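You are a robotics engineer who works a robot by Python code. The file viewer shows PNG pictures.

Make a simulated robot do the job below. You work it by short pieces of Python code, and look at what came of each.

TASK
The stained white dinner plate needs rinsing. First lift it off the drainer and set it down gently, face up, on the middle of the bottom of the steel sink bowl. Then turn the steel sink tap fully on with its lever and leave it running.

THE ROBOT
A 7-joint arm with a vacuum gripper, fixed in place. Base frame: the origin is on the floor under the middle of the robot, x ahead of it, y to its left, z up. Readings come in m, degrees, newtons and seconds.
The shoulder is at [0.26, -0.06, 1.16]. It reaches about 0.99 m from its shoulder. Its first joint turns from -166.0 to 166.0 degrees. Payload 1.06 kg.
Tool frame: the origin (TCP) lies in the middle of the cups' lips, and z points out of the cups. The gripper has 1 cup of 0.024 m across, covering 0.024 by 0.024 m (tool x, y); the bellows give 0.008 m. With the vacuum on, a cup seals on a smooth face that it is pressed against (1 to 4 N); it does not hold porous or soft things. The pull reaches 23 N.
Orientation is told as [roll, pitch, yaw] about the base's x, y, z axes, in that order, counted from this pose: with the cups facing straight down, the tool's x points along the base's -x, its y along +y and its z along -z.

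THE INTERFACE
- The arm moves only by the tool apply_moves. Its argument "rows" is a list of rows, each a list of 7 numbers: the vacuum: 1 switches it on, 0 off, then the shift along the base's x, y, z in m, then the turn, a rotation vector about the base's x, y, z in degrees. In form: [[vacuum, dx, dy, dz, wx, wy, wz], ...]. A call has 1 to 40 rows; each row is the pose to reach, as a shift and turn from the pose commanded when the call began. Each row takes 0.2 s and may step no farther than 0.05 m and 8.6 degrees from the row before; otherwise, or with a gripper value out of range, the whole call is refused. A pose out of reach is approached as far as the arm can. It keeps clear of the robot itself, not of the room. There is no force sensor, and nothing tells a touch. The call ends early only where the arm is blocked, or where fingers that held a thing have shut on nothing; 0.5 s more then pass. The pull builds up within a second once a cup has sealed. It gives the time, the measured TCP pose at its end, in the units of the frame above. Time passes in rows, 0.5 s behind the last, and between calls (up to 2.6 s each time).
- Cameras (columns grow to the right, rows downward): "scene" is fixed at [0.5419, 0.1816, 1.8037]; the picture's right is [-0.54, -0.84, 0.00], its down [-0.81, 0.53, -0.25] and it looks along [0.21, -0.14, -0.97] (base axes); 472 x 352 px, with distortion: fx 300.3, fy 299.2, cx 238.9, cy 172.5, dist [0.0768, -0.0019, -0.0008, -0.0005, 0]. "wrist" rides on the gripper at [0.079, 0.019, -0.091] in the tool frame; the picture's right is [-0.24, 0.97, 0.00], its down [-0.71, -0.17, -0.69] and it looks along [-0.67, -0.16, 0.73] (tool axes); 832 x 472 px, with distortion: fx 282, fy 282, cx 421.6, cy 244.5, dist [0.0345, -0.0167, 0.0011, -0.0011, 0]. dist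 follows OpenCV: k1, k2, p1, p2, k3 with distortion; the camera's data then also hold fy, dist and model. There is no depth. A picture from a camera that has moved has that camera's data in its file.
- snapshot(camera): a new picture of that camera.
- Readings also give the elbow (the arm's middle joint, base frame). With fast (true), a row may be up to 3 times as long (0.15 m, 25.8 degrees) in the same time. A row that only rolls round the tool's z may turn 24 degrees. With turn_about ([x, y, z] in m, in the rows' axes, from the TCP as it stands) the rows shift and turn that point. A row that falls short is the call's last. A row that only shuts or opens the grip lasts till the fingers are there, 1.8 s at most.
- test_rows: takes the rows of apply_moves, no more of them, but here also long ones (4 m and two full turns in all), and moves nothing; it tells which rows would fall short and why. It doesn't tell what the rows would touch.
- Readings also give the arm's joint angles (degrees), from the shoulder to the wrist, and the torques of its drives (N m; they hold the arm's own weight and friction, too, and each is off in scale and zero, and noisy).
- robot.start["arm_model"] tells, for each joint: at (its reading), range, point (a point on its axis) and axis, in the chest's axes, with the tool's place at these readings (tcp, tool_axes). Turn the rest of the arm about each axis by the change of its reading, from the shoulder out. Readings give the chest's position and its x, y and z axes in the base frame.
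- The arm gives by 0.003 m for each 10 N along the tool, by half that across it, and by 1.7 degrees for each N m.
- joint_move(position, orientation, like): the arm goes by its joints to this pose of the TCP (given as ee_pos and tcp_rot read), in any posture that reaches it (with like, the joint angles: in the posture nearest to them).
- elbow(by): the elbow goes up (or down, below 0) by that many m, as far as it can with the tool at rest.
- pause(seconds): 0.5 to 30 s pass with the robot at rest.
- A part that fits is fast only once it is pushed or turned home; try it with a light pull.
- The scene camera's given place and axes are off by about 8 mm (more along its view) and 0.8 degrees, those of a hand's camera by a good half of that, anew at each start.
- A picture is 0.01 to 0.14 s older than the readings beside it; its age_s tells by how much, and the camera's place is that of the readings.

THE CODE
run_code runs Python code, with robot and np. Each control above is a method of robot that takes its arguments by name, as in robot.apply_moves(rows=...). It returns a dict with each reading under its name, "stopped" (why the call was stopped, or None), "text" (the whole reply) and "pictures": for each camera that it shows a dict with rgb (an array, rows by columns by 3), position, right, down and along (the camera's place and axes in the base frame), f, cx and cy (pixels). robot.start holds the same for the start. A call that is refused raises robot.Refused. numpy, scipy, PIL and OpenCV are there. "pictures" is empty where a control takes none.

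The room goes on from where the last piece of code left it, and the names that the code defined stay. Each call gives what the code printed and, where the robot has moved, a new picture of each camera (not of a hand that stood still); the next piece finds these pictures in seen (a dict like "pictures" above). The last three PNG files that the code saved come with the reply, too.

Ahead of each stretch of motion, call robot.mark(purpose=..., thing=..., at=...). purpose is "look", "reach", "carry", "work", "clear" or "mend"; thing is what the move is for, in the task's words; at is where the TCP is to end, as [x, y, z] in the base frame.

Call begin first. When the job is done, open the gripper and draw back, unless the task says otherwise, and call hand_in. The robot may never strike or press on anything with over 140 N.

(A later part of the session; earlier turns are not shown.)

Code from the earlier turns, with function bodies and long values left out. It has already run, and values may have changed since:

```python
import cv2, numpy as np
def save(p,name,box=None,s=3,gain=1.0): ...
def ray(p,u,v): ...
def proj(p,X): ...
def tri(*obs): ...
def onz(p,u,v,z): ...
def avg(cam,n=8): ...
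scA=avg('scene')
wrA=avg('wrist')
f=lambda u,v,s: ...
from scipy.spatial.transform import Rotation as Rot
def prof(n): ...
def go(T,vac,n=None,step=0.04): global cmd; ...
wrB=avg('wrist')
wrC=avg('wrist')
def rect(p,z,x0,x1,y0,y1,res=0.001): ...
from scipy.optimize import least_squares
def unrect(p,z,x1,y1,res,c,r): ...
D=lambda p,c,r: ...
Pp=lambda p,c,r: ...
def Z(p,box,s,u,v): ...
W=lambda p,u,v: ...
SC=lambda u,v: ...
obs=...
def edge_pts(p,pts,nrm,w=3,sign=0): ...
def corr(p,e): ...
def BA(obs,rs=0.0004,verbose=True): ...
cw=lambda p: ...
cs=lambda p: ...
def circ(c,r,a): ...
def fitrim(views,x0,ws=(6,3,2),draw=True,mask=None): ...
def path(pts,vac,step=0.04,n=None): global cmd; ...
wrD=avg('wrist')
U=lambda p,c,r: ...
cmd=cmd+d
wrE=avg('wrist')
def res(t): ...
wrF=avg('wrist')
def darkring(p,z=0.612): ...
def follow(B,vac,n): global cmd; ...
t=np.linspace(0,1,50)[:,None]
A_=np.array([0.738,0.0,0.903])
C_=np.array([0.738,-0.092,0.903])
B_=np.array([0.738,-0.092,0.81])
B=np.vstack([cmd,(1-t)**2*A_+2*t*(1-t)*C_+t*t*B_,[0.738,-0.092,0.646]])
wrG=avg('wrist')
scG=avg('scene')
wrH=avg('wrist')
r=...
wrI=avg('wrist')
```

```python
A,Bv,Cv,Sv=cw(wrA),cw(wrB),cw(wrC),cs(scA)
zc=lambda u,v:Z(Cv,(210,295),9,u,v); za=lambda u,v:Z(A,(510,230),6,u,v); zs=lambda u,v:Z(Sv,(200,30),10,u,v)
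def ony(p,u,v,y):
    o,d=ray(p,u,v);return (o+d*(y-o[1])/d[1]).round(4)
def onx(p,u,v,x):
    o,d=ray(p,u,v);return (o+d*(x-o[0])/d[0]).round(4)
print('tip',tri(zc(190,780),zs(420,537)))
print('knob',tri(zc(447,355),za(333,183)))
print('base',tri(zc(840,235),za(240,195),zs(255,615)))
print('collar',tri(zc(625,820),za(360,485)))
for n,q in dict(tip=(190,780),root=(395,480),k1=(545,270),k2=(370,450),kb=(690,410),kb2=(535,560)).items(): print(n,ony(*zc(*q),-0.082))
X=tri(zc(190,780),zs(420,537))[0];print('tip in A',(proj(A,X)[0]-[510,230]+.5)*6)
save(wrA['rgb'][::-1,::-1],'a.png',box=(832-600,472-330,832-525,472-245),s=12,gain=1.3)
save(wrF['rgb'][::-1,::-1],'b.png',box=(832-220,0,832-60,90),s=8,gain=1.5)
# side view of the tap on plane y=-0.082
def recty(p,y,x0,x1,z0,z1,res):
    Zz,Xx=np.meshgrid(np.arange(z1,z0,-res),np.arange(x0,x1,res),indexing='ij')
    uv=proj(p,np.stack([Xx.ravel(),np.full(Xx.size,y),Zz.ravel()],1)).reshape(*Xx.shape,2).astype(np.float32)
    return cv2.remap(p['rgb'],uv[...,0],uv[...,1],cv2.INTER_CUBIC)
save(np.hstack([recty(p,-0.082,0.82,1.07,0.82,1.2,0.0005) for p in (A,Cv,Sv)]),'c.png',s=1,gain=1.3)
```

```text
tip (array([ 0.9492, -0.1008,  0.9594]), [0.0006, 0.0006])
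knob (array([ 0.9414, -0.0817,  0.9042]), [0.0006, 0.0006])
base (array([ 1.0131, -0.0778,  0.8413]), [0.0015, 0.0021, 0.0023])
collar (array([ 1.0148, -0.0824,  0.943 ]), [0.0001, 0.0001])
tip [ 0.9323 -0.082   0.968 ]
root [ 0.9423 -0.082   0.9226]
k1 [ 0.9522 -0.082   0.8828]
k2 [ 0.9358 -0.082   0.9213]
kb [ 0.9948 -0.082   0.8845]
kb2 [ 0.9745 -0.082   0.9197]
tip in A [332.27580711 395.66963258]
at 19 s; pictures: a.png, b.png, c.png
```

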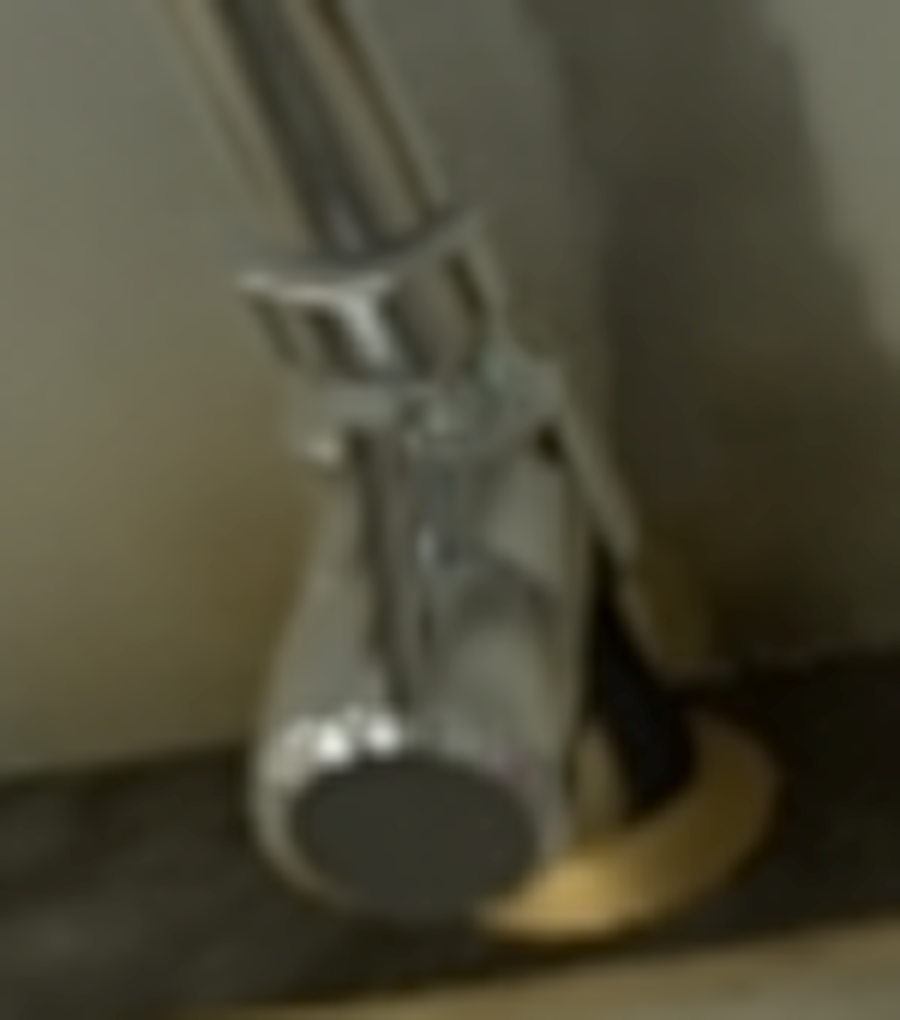

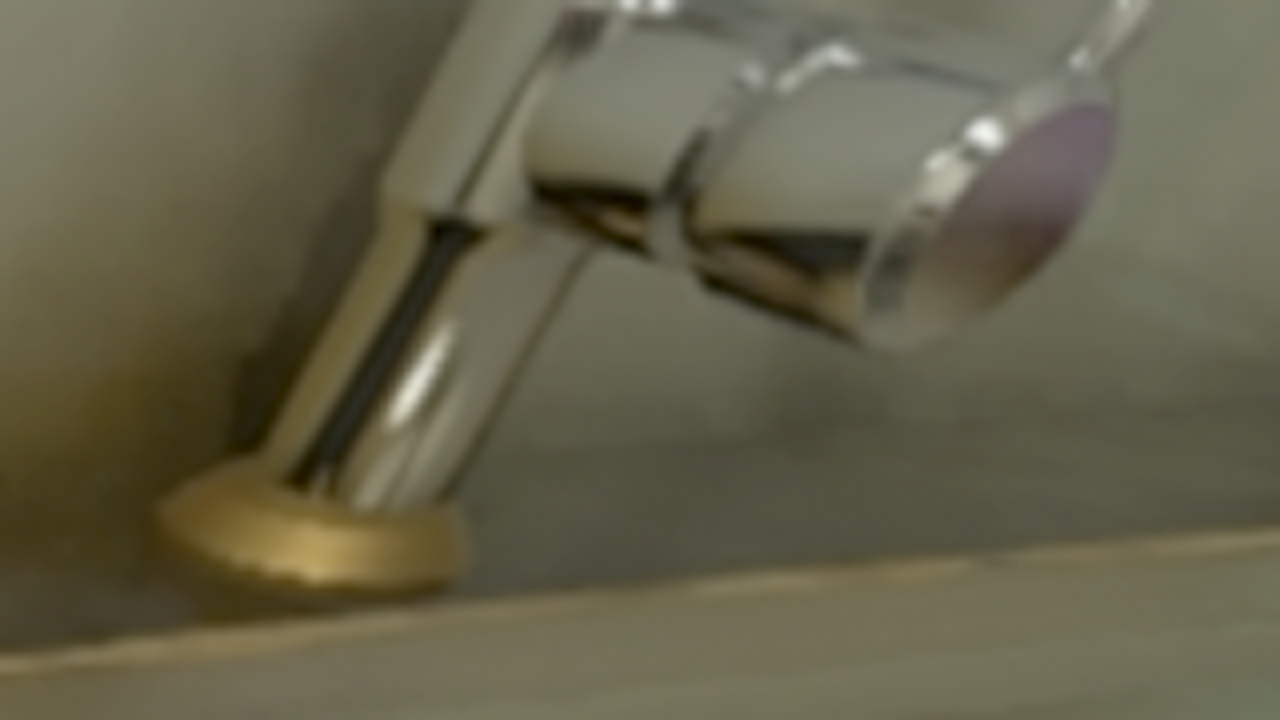

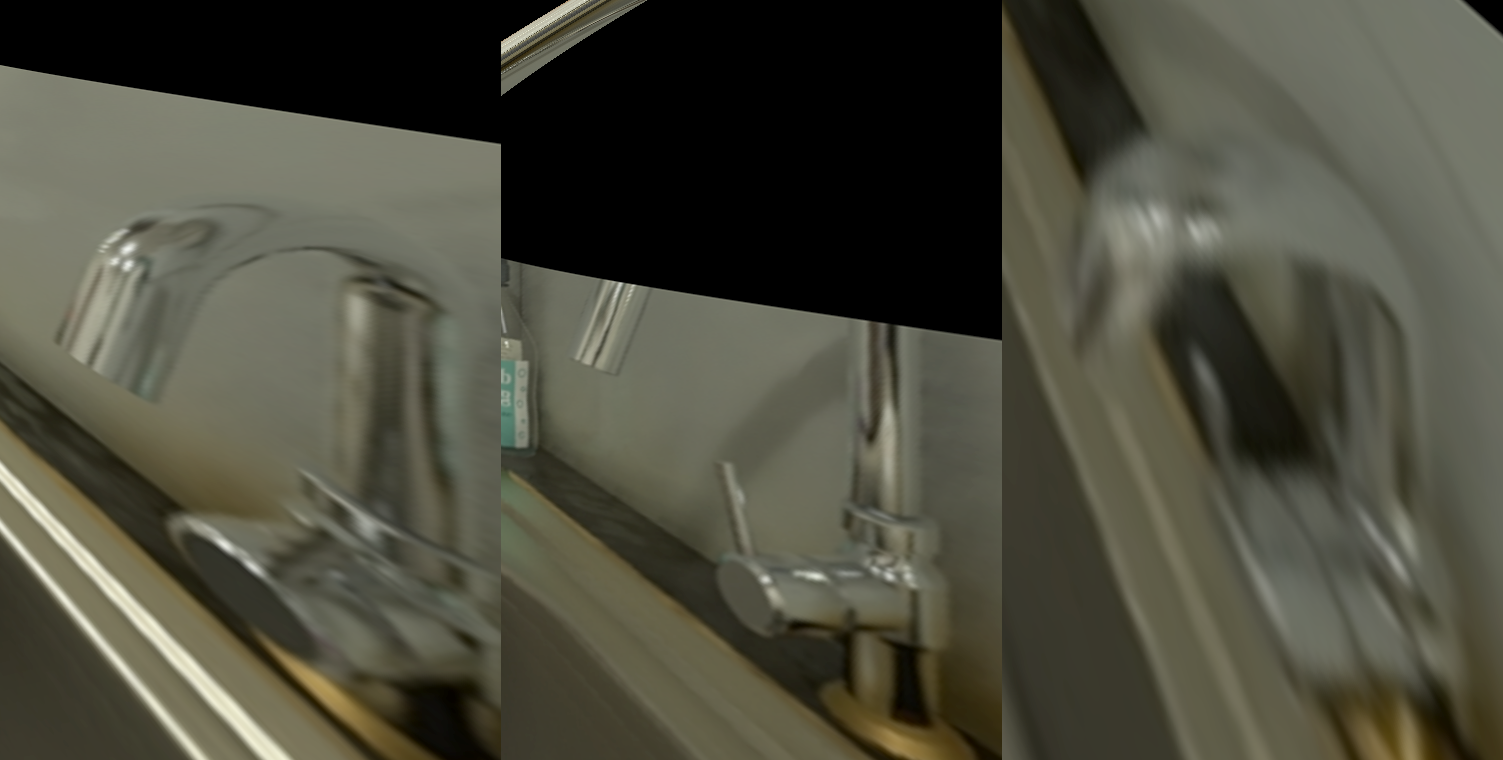

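```python
from math import comb
R0=np.diag([-1.,1,-1]);Rcmd=R0.copy()
def toolR(az,el,roll):
    az,el,roll=np.radians([az,el,roll])
    d=np.array([np.cos(el)*np.cos(az),np.cos(el)*np.sin(az),-np.sin(el)]);l=np.array([-np.sin(az),np.cos(az),0]);u=np.cross(d,l)
    x=l*np.cos(roll)+u*np.sin(roll);return np.stack([x,np.cross(d,x),d],1)
R1=toolR(-40,10,-22);dd=R1[:,2]
piv=np.array([0.950,-0.082,0.904])
def lev(th): th=np.radians(th);return np.array([0,np.sin(th),np.cos(th)])   # th>0 toward +y
def tcp_for(th,off,rl=0.048,s=0.018):
    l=lev(th);n=np.cross(l,dd);n/=np.linalg.norm(n)
    return piv+rl*l-off*n+s*dd
Tin=tcp_for(-19,0.023);Tpre=Tin-0.055*dd
print(Tin,Tpre,tcp_for(71,0.012))
def bez(Cp,t):
    Cp=np.array(Cp);m=len(Cp)-1;t=np.array(t)[:,None];return sum(comb(m,i)*t**i*(1-t)**(m-i)*Cp[i] for i in range(m+1))
def arcs(B,s):
    L=np.r_[0,np.cumsum(np.linalg.norm(np.diff(B,axis=0),axis=1))];return np.stack([np.interp(s*L[-1],L,B[:,k]) for k in range(3)],1)
n=28
Q=arcs(bez([cmd,[0.738,-0.092,0.90],[0.75,-0.03,0.96],Tpre-0.07*dd,Tpre],np.linspace(0,1,300)),prof(n)**0.8)
rv=Rot.from_matrix(R1@R0.T).as_rotvec(degrees=True);print(rv,np.linalg.norm(rv))
w=np.r_[np.zeros(5),[.2,.45,.7,.9],np.ones(14),[.85,.65,.45,.25,.1]];fr=np.cumsum(w)/w.sum()
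rows=[[0,*(q-cmd).tolist(),*(rv*k).tolist()] for q,k in zip(Q,fr)]
sp=np.array([[0.866,-0.083,1.017],[0.878,-0.083,1.05],[0.90,-0.083,1.08],[0.95,-0.083,1.095]])
for q,k in zip(Q,fr):
    R=Rot.from_rotvec(rv*k,degrees=True).as_matrix()@R0
    cam=q+R@[0.079,0.019,-0.091];wri=q-0.198*R[:,2]
    ax=q-np.linspace(0,.25,26)[:,None]*R[:,2]
    print(q.round(3),'cam',cam.round(3),'wrist',wri.round(3),'spout-axis',np.linalg.norm(ax[:,None]-sp,axis=2).min().round(3),'spout-cam',np.linalg.norm(cam-sp,axis=1).min().round(3))
print(robot.test_rows(rows=rows))
print(robot.test_rows(rows=rows+[[0,*(T-cmd).tolist(),*rv.tolist()] for T in (Tin,tcp_for(20,.012),tcp_for(71,.012))])['text'])
```

```text
[ 0.94849949 -0.12544212  0.94060521] [ 0.90700714 -0.0906259   0.95015586] [ 0.96291379 -0.05191031  0.92783036]
[ 22.02716115 -88.34611796 -87.78644591] 126.47803158709044
[ 0.738 -0.092  0.625] cam [ 0.659 -0.073  0.716] wrist [ 0.738 -0.092  0.823] spout-axis 0.192 spout-cam 0.366
[ 0.738 -0.092  0.634] cam [ 0.659 -0.073  0.725] wrist [ 0.738 -0.092  0.832] spout-axis 0.185 spout-cam 0.358
[ 0.738 -0.092  0.646] cam [ 0.659 -0.073  0.737] wrist [ 0.738 -0.092  0.844] spout-axis 0.176 spout-cam 0.348
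[ 0.738 -0.091  0.661] cam [ 0.659 -0.072  0.752] wrist [ 0.738 -0.091  0.859] spout-axis 0.166 spout-cam 0.336
[ 0.738 -0.091  0.678] cam [ 0.659 -0.072  0.769] wrist [ 0.738 -0.091  0.876] spout-axis 0.156 spout-cam 0.323
[ 0.739 -0.09   0.698] cam [ 0.658 -0.07   0.787] wrist [ 0.735 -0.091  0.896] spout-axis 0.149 spout-cam 0.31
[ 0.739 -0.089  0.718] cam [ 0.656 -0.067  0.805] wrist [ 0.728 -0.091  0.916] spout-axis 0.149 spout-cam 0.299
[ 0.74  -0.087  0.74 ] cam [ 0.653 -0.061  0.822] wrist [ 0.717 -0.092  0.937] spout-axis 0.158 spout-cam 0.289
[ 0.741 -0.085  0.763] cam [ 0.651 -0.054  0.839] wrist [ 0.703 -0.091  0.957] spout-axis 0.171 spout-cam 0.281
[ 0.742 -0.083  0.786] cam [ 0.649 -0.046  0.855] wrist [ 0.688 -0.089  0.976] spout-axis 0.182 spout-cam 0.273
[ 0.744 -0.079  0.81 ] cam [ 0.649 -0.036  0.872] wrist [ 0.674 -0.084  0.995] spout-axis 0.187 spout-cam 0.265
[ 0.748 -0.076  0.833] cam [ 0.651 -0.026  0.888] wrist [ 0.662 -0.078  1.012] spout-axis 0.186 spout-cam 0.257
[ 0.752 -0.072  0.856] cam [ 0.656 -0.015  0.905] wrist [ 0.652 -0.07   1.027] spout-axis 0.18 spout-cam 0.248
[ 0.758 -0.067  0.879] cam [ 0.663 -0.003  0.921] wrist [ 0.645 -0.06   1.041] spout-axis 0.169 spout-cam 0.239
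[ 0.767 -0.062  0.9  ] cam [0.674 0.009 0.935] wrist [ 0.641 -0.048  1.052] spout-axis 0.153 spout-cam 0.228
[ 0.778 -0.058  0.919] cam [0.689 0.02  0.948] wrist [ 0.642 -0.036  1.061] spout-axis 0.134 spout-cam 0.216
[ 0.793 -0.055  0.934] cam [0.708 0.029 0.958] wrist [ 0.647 -0.025  1.065] spout-axis 0.114 spout-cam 0.202
[ 0.81  -0.055  0.945] cam [0.731 0.036 0.963] wrist [ 0.657 -0.014  1.064] spout-axis 0.096 spout-cam 0.188
[ 0.828 -0.056  0.951] cam [0.755 0.041 0.965] wrist [ 0.669 -0.005  1.058] spout-axis 0.081 spout-cam 0.174
[ 0.845 -0.06   0.954] cam [0.779 0.043 0.965] wrist [0.683 0.002 1.049] spout-axis 0.07 spout-cam 0.161
[ 0.86  -0.064  0.955] cam [0.802 0.043 0.963] wrist [0.696 0.009 1.038] spout-axis 0.064 spout-cam 0.151
[ 0.873 -0.07   0.955] cam [0.824 0.042 0.96 ] wrist [0.709 0.016 1.025] spout-axis 0.06 spout-cam 0.143
[ 0.884 -0.075  0.954] cam [0.844 0.04  0.958] wrist [0.722 0.023 1.013] spout-axis 0.059 spout-cam 0.138
[ 0.892 -0.08   0.953] cam [0.86  0.037 0.956] wrist [0.734 0.028 1.002] spout-axis 0.06 spout-cam 0.135
[ 0.899 -0.084  0.952] cam [0.873 0.035 0.955] wrist [0.744 0.031 0.994] spout-axis 0.061 spout-cam 0.133
[ 0.903 -0.088  0.951] cam [0.882 0.032 0.955] wrist [0.752 0.033 0.989] spout-axis 0.062 spout-cam 0.132
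[ 0.906 -0.09   0.95 ] cam [0.887 0.03  0.954] wrist [0.756 0.034 0.986] spout-axis 0.063 spout-cam 0.131
[ 0.907 -0.091  0.95 ] cam [0.888 0.03  0.954] wrist [0.758 0.035 0.985] spout-axis 0.063 spout-cam 0.131
{'stopped': None, 'text': 'every row is in reach', 'every row is in reach': '', 'pictures': {}}
every row is in reach
at 19 s; pictures: scene, wrist
```

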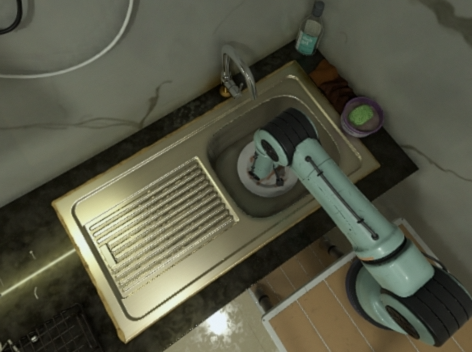

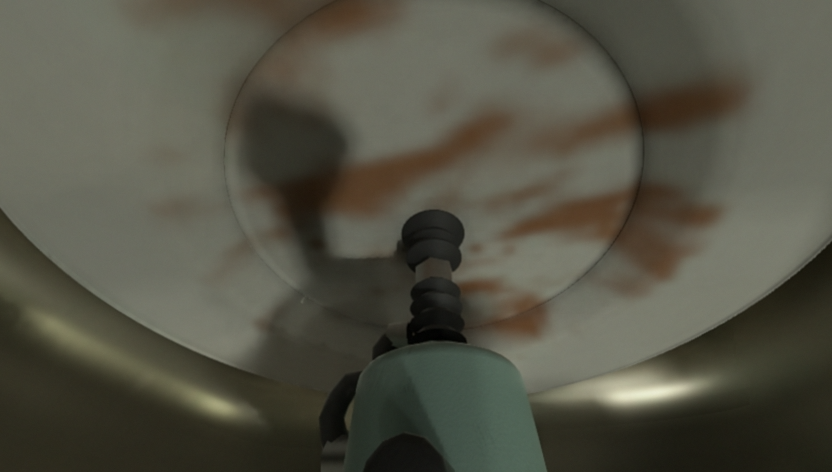

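```python
robot.mark(purpose='clear',thing='stained white dinner plate',at=[0.736,-0.092,0.72])
rows=[[0,0,0,0,0,0,0]]*3+[[0,0,0,float(0.1*s**1.3),0,0,0] for s in prof(7)]
r=robot.apply_moves(rows=rows);print(r['text']);cmd=cmd+[0,0,0.1]
wrJ=avg('wrist');scJ=avg('scene')
xr2,E=fitrim([cw(wrJ)],[0.7355,-0.092,0.645,0.1253])
```

```text
t: 21.8
ee_pos: [0.7347, -0.0925, 0.7223]
tcp_rot: [0.0, 0.2, 0.0]
joint angles: [-3.5, 67.1, 0.8, 109.3, -11.5, 3.8, 15.3]
joint torques: [-0.5, -24.0, -0.73, -1.91, 0.0, 0.0, -0.07]
elbow: [0.6558, -0.0345, 1.2864]
joints allow a turn about the tool's z of: [230.0, -270.0]
chest position: [0.262, -0.0014, 1.1595]
chest axes: [[1.0, 0.0, -0.0013], [0.0, 1.0, 0.0002], [0.0013, -0.0002, 1.0]]
rim [ 0.6655 -0.0791  0.8066  0.    ] 1.6279128407176847e-11
at 22 s; pictures: scene, wrist
```

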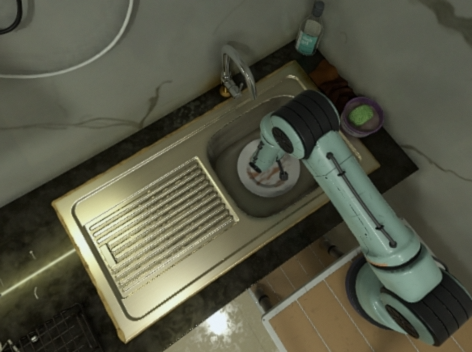

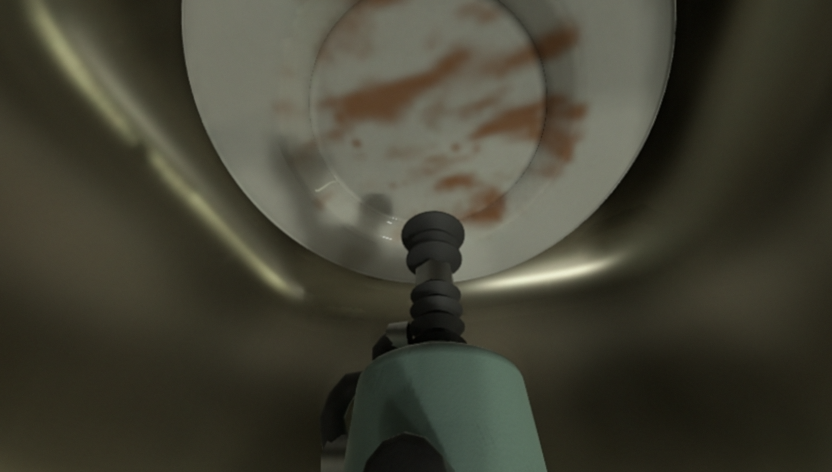

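```python
R1=toolR(-40,6,-22);dd=R1[:,2]
Tin=tcp_for(-19,0.023);Tpre=Tin-0.06*dd
n=20
Q=arcs(bez([cmd,[0.738,-0.092,0.90],[0.75,-0.03,0.95],Tpre-0.07*dd,Tpre],np.linspace(0,1,300)),prof(n)**0.9)
rv=Rot.from_matrix(R1@R0.T).as_rotvec(degrees=True)
w=np.r_[[.15,.45,.75],np.ones(13),[.85,.6,.35,.1]];fr=np.cumsum(w)/w.sum();print(np.linalg.norm(rv)/w.sum(),Tpre)
rows=[[0,*(q-cmd).tolist(),*(rv*k).tolist()] for q,k in zip(Q,fr)]
mn=9
for q,k in zip(Q,fr):
    R=Rot.from_rotvec(rv*k,degrees=True).as_matrix()@R0;ss=np.linspace(0,.25,26)
    ax=q-ss[:,None]*R[:,2];rad=np.where(ss<.045,.012,np.where(ss<.1,.03,.045))
    mn=min(mn,(np.linalg.norm(ax[:,None]-sp,axis=2).min(1)-rad-.012).min())
tt=robot.test_rows(rows=rows)['text'];print(mn,tt)
if mn>0.015 and 'every row' in tt:
    robot.mark(purpose='reach',thing='lever of the steel sink tap',at=Tin.round(3).tolist())
    r=robot.apply_moves(rows=rows);print(r['text']);cmd=Q[-1].copy();Rcmd=R1;rK=r
    wrK=avg('wrist');scK=avg('scene')
    save(wrK,'a.png',s=2,gain=1.3);save(scK,'b.png',box=(150,20,330,200),s=5,gain=1.3)
```

```text
7.889169777479485 [ 0.90322909 -0.08744578  0.94803594]
0.0273408355803479 every row is in reach
t: 26.1
ee_pos: [0.9006, -0.0861, 0.9489]
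tcp_rot: [83.5, -21.9, -127.5]
joint angles: [-12.7, 61.6, 3.8, 97.3, 57.4, -74.8, 48.3]
joint torques: [-0.71, -25.48, 0.2, -3.67, -0.14, -0.75, -0.1]
elbow: [0.6337, 0.0254, 1.3207]
joints allow a turn about the tool's z of: [200.0, -230.0]
chest position: [0.262, -0.0012, 1.1595]
chest axes: [[1.0, 0.0, -0.0013], [0.0, 1.0, 0.0], [0.0013, 0.0, 1.0]]
at 26 s; pictures: scene, wrist, a.png, b.png
```

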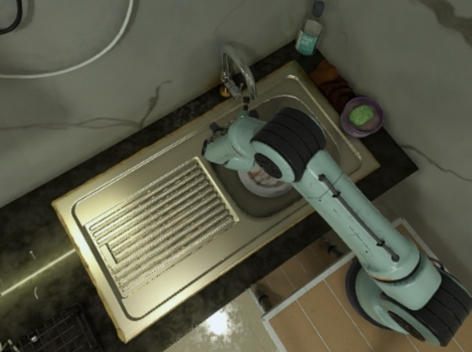

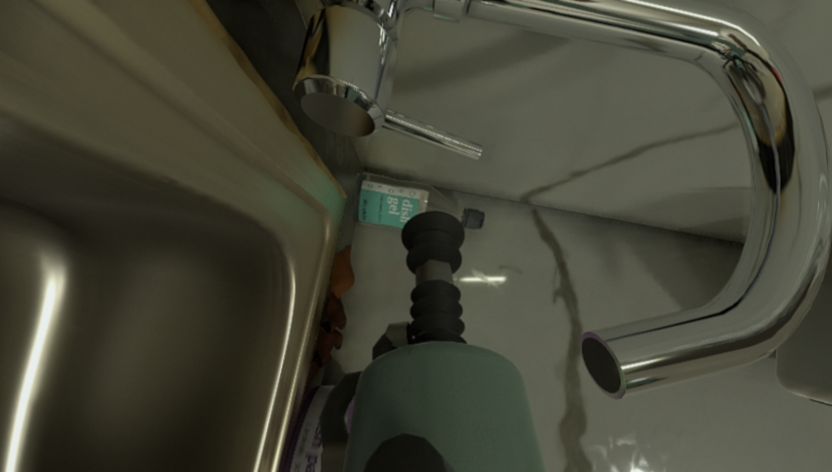

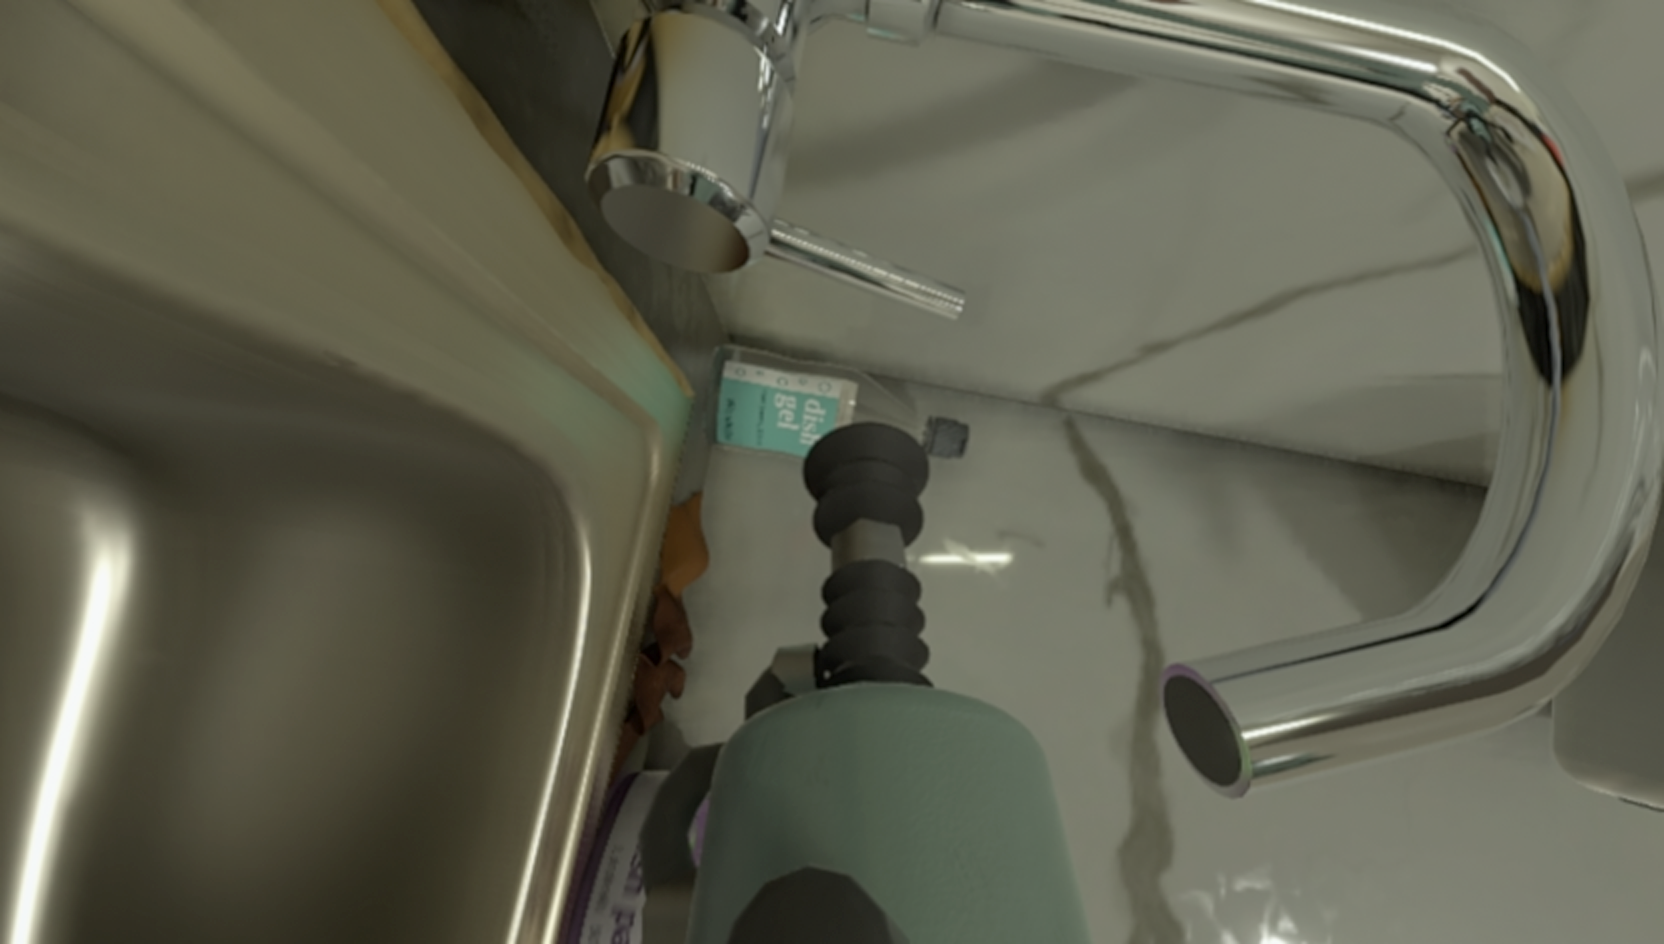

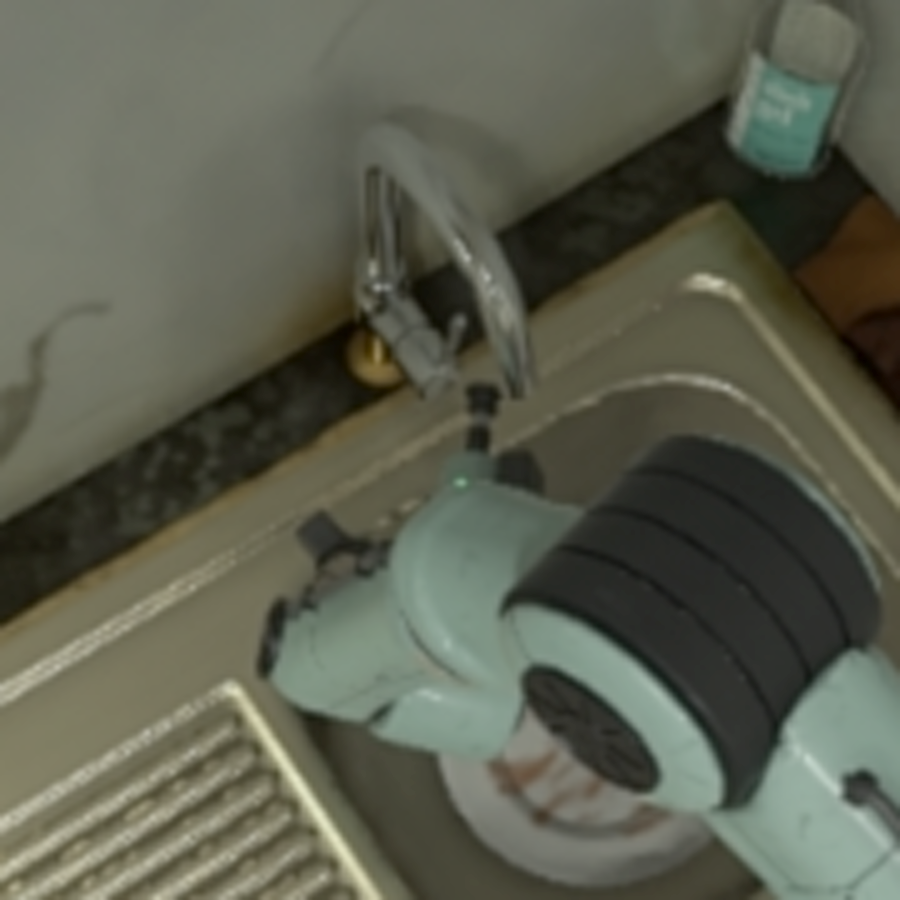

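```python
obs['knob'].append(W(wrK,675,229));obs['spout'].append(W(wrK,1202,731));obs['c1'].append(W(wrK,693,395))
obs['tip']=[Z(wrC,(210,295),9,187,783),Z(scA,(200,30),10,420,537),W(wrK,961,305)]
ew,es,P=BA(obs,0.0005)
K=cw(wrK);Sv=cs(scK)
print('tcp in scene',(proj(Sv,rK['ee_pos'])[0]-[150,20]+.5)*5)
for z in (0.94,0.96,0.98,1.0):
    for q in ((528,452),(545,480),(500,455)):
        X=onz(*Z(Sv,(150,20),5,*q),z);print(z,q,(R1.T@(X-rK['ee_pos'])).round(3),end=' ')
    print()
print('spout in tool frame at Tin',(R1.T@(P['spout']-Tin)).round(3))
v=P['tip']-P['knob'];print('angle',np.degrees(np.arctan2(v[1],v[2])),'len',np.hypot(v[1],v[2]))
print('root',onx(K,*f(775,235,2),P['tip'][0]),ony(K,*f(775,235,2),-0.088))
save(np.hstack([p['rgb'][135:195,240:300] for p in (scG,scJ)]),'a.png',s=12,gain=1.5)
save(scK,'b.png',box=(205,70,275,140),s=14,gain=1.6)
```

```text
cost 15.149445380151912 ew [-0.0049  0.0015  0.009   0.0031 -0.0013  0.0023] [0.0003 0.0003 0.0012 0.0017 0.002  0.001 ] es [-0.0011  0.0044 -0.0033 -0.0073  0.0075  0.0075] rad 0.01249590770884719
  drain [ 0.7358 -0.0958  0.6101]
  s1 [0.7284 0.2941 0.8455]
  s2 [0.7634 0.3074 0.8452]
  blob [0.7721 0.3519 0.8455]
  s3 [0.7458 0.3558 0.8462]
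  c1 [ 0.9779 -0.3522  0.8403]
  c4 [0.9773 0.591  0.8434]
  vein [1.0488 0.0832 0.9971]
  knob [ 0.941  -0.0812  0.9048]
  spout [ 0.8635 -0.0821  1.0195]
  dc [0.862  0.1352 0.8407]
  tip [ 0.9438 -0.0953  0.9657]
tcp in scene [482.01890546 395.95120569]
0.94 (528, 452) [-0.026 -0.023 -0.029] 0.94 (545, 480) [-0.037 -0.03  -0.047] 0.94 (500, 455) [-0.01  -0.017 -0.033] 
0.96 (528, 452) [-0.033 -0.006 -0.041] 0.96 (545, 480) [-0.043 -0.012 -0.058] 0.96 (500, 455) [-0.017  0.    -0.045] 
0.98 (528, 452) [-0.04   0.012 -0.053] 0.98 (545, 480) [-0.05   0.006 -0.069] 0.98 (500, 455) [-0.024  0.017 -0.057] 
1.0 (528, 452) [-0.047  0.029 -0.065] 1.0 (545, 480) [-0.057  0.023 -0.081] 1.0 (500, 455) [-0.032  0.035 -0.068] 
spout in tool frame at Tin [-0.045  0.055 -0.101]
angle -13.016988752216909 len 0.062446290627694266
root [ 0.9438 -0.0812  0.9242] [ 0.9478 -0.088   0.9229]
at 26 s; pictures: a.png, b.png
```

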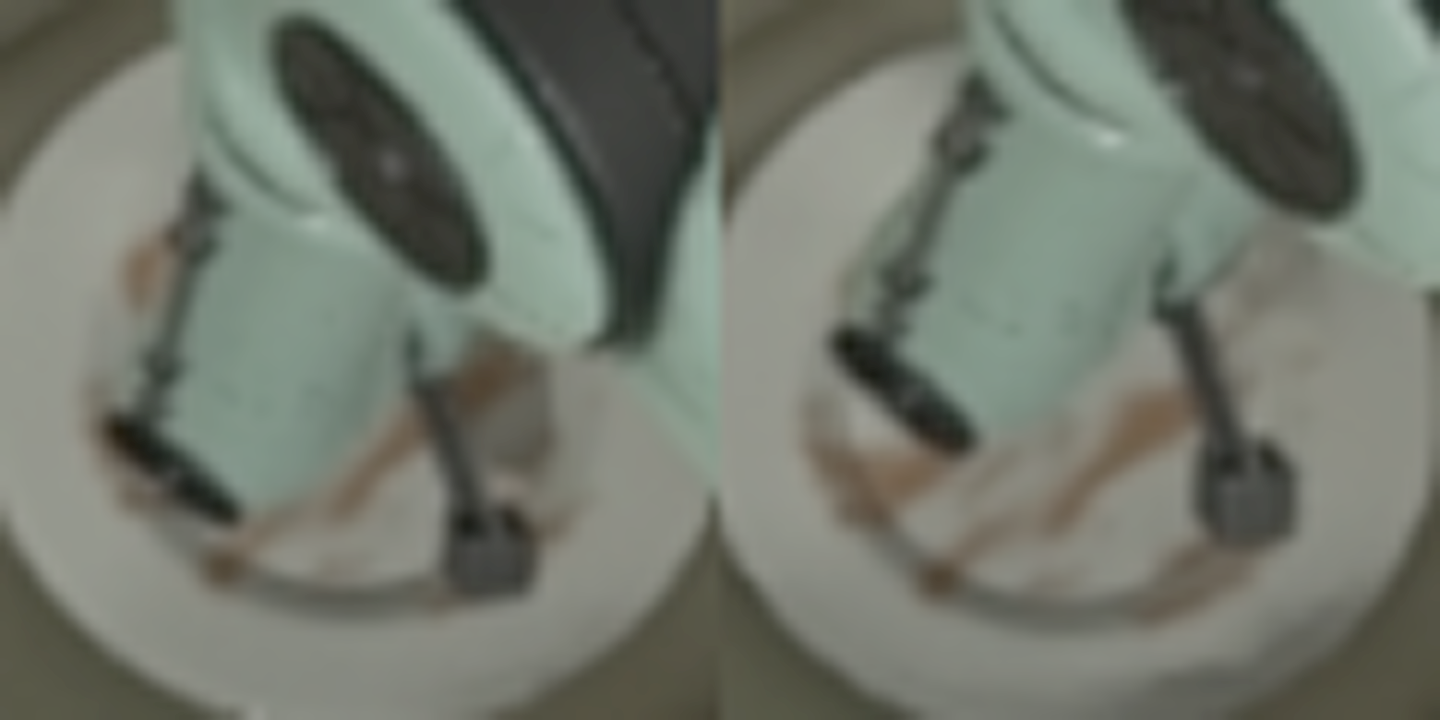

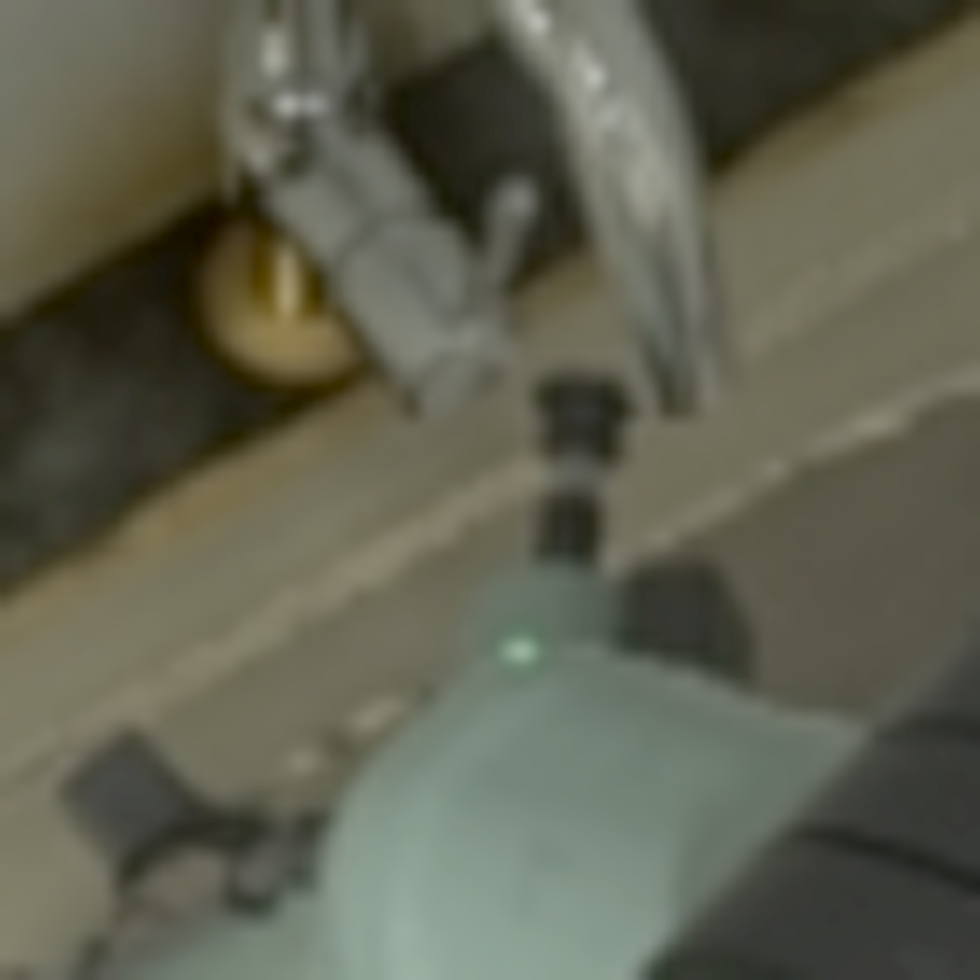

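```python
A,Cv,Sv,K=cw(wrA),cw(wrC),cs(scA),cw(wrK)
for p,u,v in obs['tip']:
    q=cs(p) if p is scA else cw(p);print((proj(q,P['tip'])[0]-[u,v]).round(2),[onx(q,u,v,x) for x in (0.944,0.948)])
for p,u,v in obs['knob']: print((proj(cw(p),P['knob'])[0]-[u,v]).round(2))
def overlay(p,box,s,curves,gain=1.4):
    im=cv2.resize(p['rgb'][box[1]:box[3],box[0]:box[2]],None,fx=s,fy=s,interpolation=cv2.INTER_CUBIC);im=(255*(im/255.)**(1/gain)).astype(np.uint8)
    for C,col in curves:
        for q in proj(p,C): cv2.circle(im,(int((q[0]-box[0]+.5)*s),int((q[1]-box[1]+.5)*s)),2,col,-1)
    return im
kn=P['knob'];a=np.linspace(0,2*np.pi,30)
cur=[(kn+0.0155*np.stack([0*a,np.cos(a),np.sin(a)],1),(0,255,0)),
     (np.array([0.944,kn[1],kn[2]])+np.linspace(.02,.0625,6)[:,None]*lev(-13),(255,0,0)),
     (np.array([0.948,kn[1],kn[2]])+np.linspace(.02,.065,6)[:,None]*lev(-20),(0,128,255))]
save(np.hstack([overlay(A,(530,245,600,315),9,cur),overlay(Cv,(215,315,285,385),9,cur)]),'a.png',s=1)
save(np.hstack([overlay(K,(285,0,495,210),3,cur),overlay(Sv,(220,70,255,105),18,cur)]),'b.png',s=1)
```

```text
[0.03 1.36] [array([ 0.944 , -0.0964,  0.9639]), array([ 0.948 , -0.1006,  0.9619])]
[-0.8   0.61] [array([ 0.944 , -0.0983,  0.966 ]), array([ 0.948 , -0.1011,  0.9577])]
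[-0.23  0.06] [array([ 0.944 , -0.0955,  0.9658]), array([ 0.948 , -0.1033,  0.9672])]
[-0.32 -0.4 ]
[ 1.45 -0.01]
[0.16 0.1 ]
at 26 s; pictures: a.png, b.png
```

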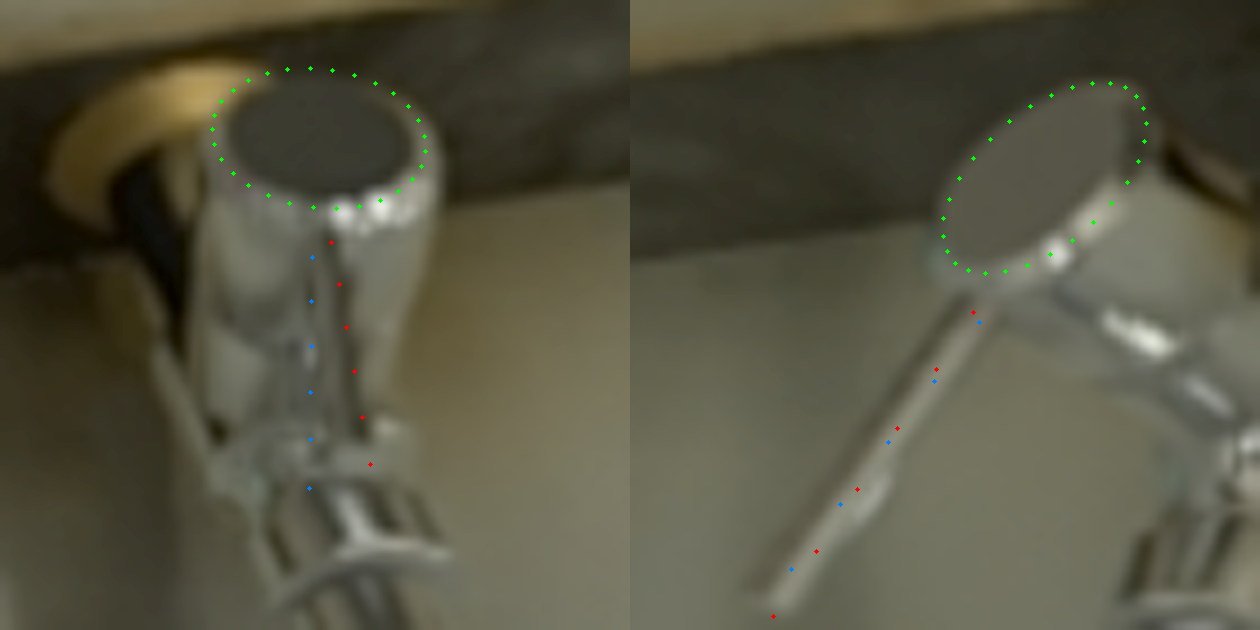

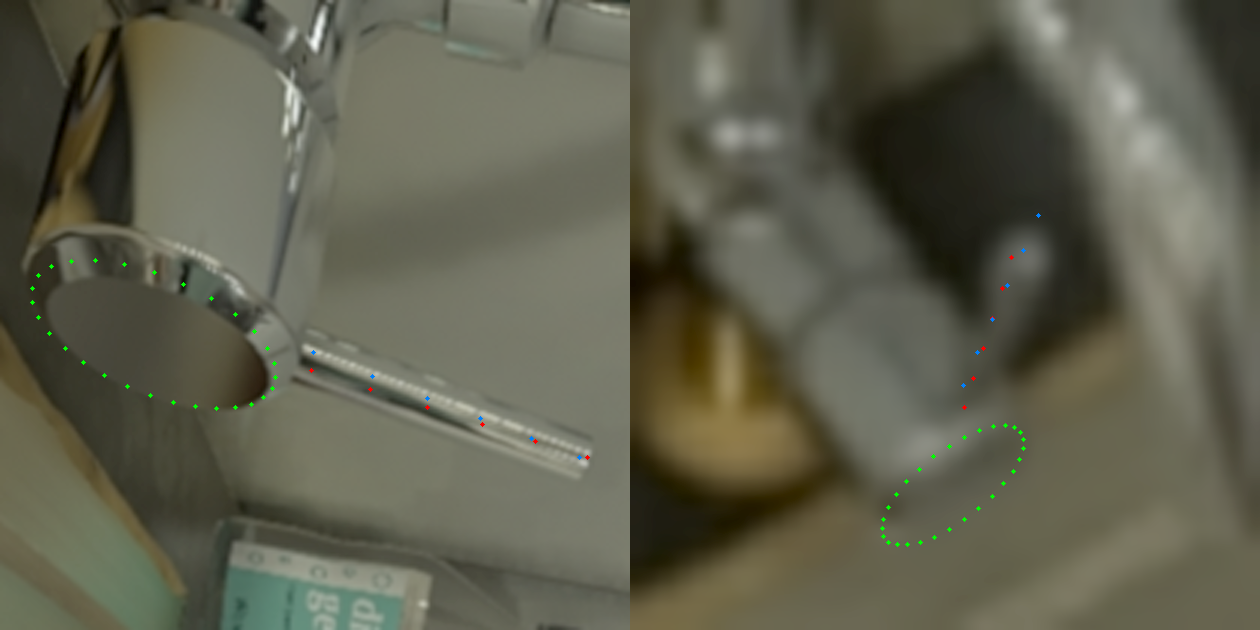

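```python
piv=np.array([0.9475,-0.0812,0.9048]);bias=np.array(rK['ee_pos'])-cmd
T=lambda th,off,rl=0.05,s=0.018:tcp_for(th,off,rl,s)-bias
r=path([T(-19,0.026,s=0.008),T(-19,0.017)],0,n=6);rL=r
wrL=avg('wrist');scL=avg('scene')
def show(w,th,name='a.png'):
    cur=[(kn+0.0135*np.stack([0*a,np.cos(a),np.sin(a)],1),(0,255,0)),(piv+np.linspace(.02,.065,6)[:,None]*lev(th),(255,0,0))]
    save(overlay(cw(w),(200,100,620,420),3,cur),name,s=1)
show(wrL,-19);save(scL,'b.png',box=(205,50,285,130),s=10,gain=1.6)
```

```text
t: 27.6
ee_pos: [0.9518, -0.123, 0.9458]
tcp_rot: [83.6, -21.9, -127.6]
joint angles: [-9.2, 64.3, 2.3, 88.6, 55.2, -69.1, 44.7]
joint torques: [-0.41, -27.19, -0.25, -3.88, -0.34, -0.71, 0.03]
elbow: [0.6442, 0.0002, 1.3043]
joints allow a turn about the tool's z of: [200.0, -230.0]
chest position: [0.262, -0.0013, 1.1595]
chest axes: [[1.0, 0.0001, -0.0013], [-0.0001, 1.0, 0.0001], [0.0013, -0.0001, 1.0]]
at 28 s; pictures: scene, wrist, a.png, b.png
```

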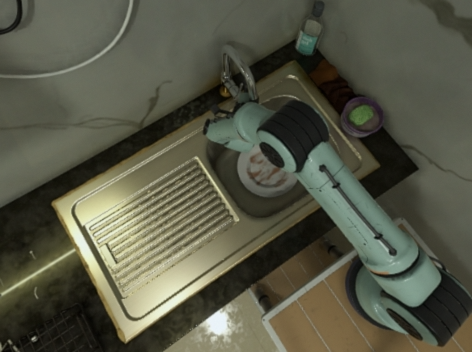

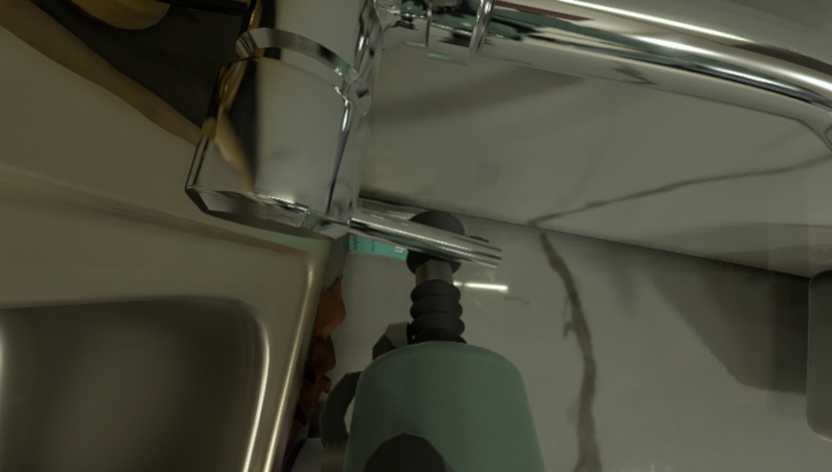

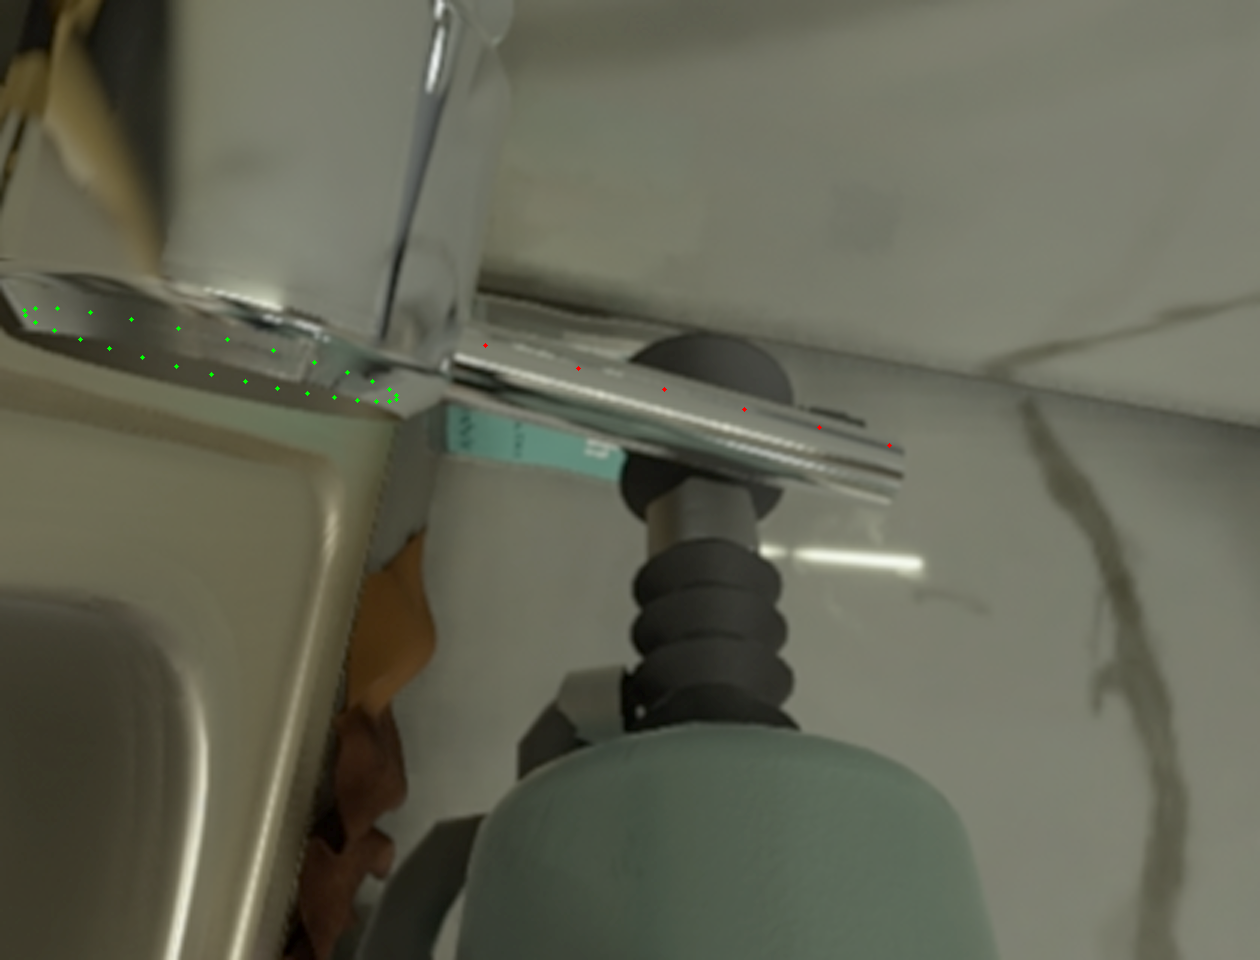

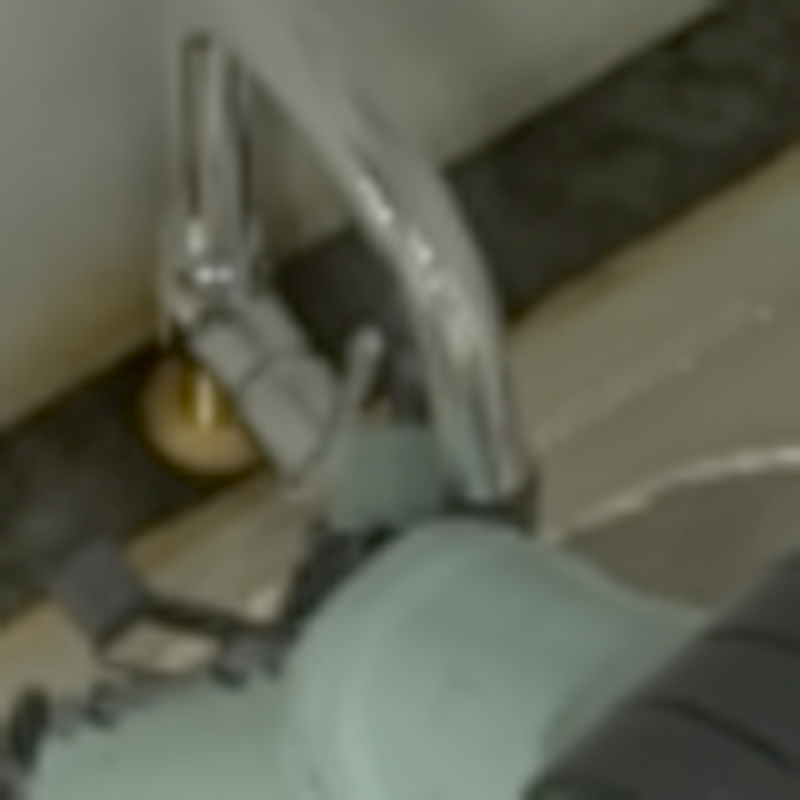

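```python
L_=cw(wrL);zl=lambda p,u,v:Z(p,(200,100),3,u,v)
tip=tri((K,*f(961,305,2)),zl(L_,898,474));print('tip',tip)
# knob face circle from both views
kpK=[Z(K,(285,0),3,u,v)[1:] for u,v in [(47,305),(70,277),(120,275),(180,292),(240,328),(272,378),(250,404),(200,407),(140,390),(80,355)]]
kpL=[zl(L_,u,v)[1:] for u,v in [(25,331),(100,366),(200,394),(300,413),(395,418),(300,385),(200,360),(100,338)]]
def res(x): return np.array([np.linalg.norm(onx2(p,u,v,x[0])[1:]-x[1:3])-x[3] for p,ps in ((K,kpK),) for u,v in ps])
def res(x):
    aa=np.linspace(0,2*np.pi,1500);C=x[:3]+x[3]*np.stack([0*aa,np.cos(aa),np.sin(aa)],1)
    return np.concatenate([np.linalg.norm(proj(p,C)[None]-np.array(ps)[:,None],axis=2).min(1) for p,ps in ((K,kpK),(L_,kpL))])
s=least_squares(res,[*kn,0.0135],x_scale=.001,diff_step=1e-5);print(s.x.round(4),s.fun.round(1))
v=tip[0]-s.x[:3];print(np.degrees(np.arctan2(v[1],v[2])),np.hypot(v[1],v[2]))
# lever line = intersection of two planes
def plane(p,a_,b_):
    o,d1=ray(p,*a_);_,d2=ray(p,*b_);n=np.cross(d1,d2);return n/np.linalg.norm(n),o
n1,o1=plane(K,Z(K,(285,0),3,300,355)[1:],Z(K,(285,0),3,585,458)[1:]);n2,o2=plane(L_,zl(L_,460,361)[1:],zl(L_,898,474)[1:])
for z in (0.905,0.925,0.945,0.965):
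    X=np.linalg.solve([n1,n2,[0,0,1]],[n1@o1,n2@o2,z]);print(X.round(4),'tool',(R1.T@(X-rL['ee_pos'])).round(4))
```

```text
tip (array([ 0.9435, -0.0946,  0.9655]), [0.0001, 0.0001])
[ 0.9388 -0.0783  0.9066  0.0138] [0.  0.2 0.  0.  0.1 0.5 0.4 0.2 0.1 0.1 0.2 0.7 0.6 0.4 1.8 0.9 0.5 0.5]
-15.48500951144549 0.06112160885358509
[ 0.9457 -0.0799  0.905 ] tool [ 0.0434 -0.0299 -0.028 ]
[ 0.9449 -0.0847  0.925 ] tool [ 0.032  -0.0128 -0.0275]
[ 0.9442 -0.0896  0.945 ] tool [ 0.0205  0.0044 -0.0271]
[ 0.9434 -0.0945  0.965 ] tool [ 0.0091  0.0215 -0.0266]
at 28 s; pictures: none, as the robot has not moved
```

```python
piv=np.array([0.9445,-0.0792,0.906]);kn=np.array([0.9388,-0.0783,0.9066]);bias=np.array(rL['ee_pos'])-cmd
T=lambda th,off,rl=0.048,s=0.023:tcp_for(th,off,rl,s)-bias
robot.mark(purpose='work',thing='lever of the steel sink tap',at=tcp_for(75.5,0.010,0.048,0.023).round(3).tolist())
r=go(T(-14.5,0.0075),0,n=4);rM=r
wrM=avg('wrist');scM=avg('scene')
def show(w,th,name='a.png'):
    cur=[(kn+0.0138*np.stack([0*a,np.cos(a),np.sin(a)],1),(0,255,0)),(piv+np.linspace(.02,.0615,6)[:,None]*lev(th),(255,0,0))]
    save(overlay(cw(w),(200,100,620,420),3,cur),name,s=1)
show(wrM,-14.5);save(scM,'b.png',box=(205,50,285,130),s=10,gain=1.6)
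```

```text
t: 28.7
ee_pos: [0.9569, -0.1115, 0.9487]
tcp_rot: [83.5, -21.9, -127.5]
joint angles: [-9.8, 64.4, 2.8, 87.3, 56.2, -68.9, 43.1]
joint torques: [-0.67, -26.93, -0.24, -4.49, -0.25, -0.68, -0.07]
elbow: [0.6458, 0.0079, 1.3026]
joints allow a turn about the tool's z of: [200.0, -230.0]
chest position: [0.262, -0.0013, 1.1595]
chest axes: [[1.0, 0.0, -0.0013], [0.0, 1.0, 0.0], [0.0013, 0.0, 1.0]]
at 29 s; pictures: scene, wrist, a.png, b.png
```

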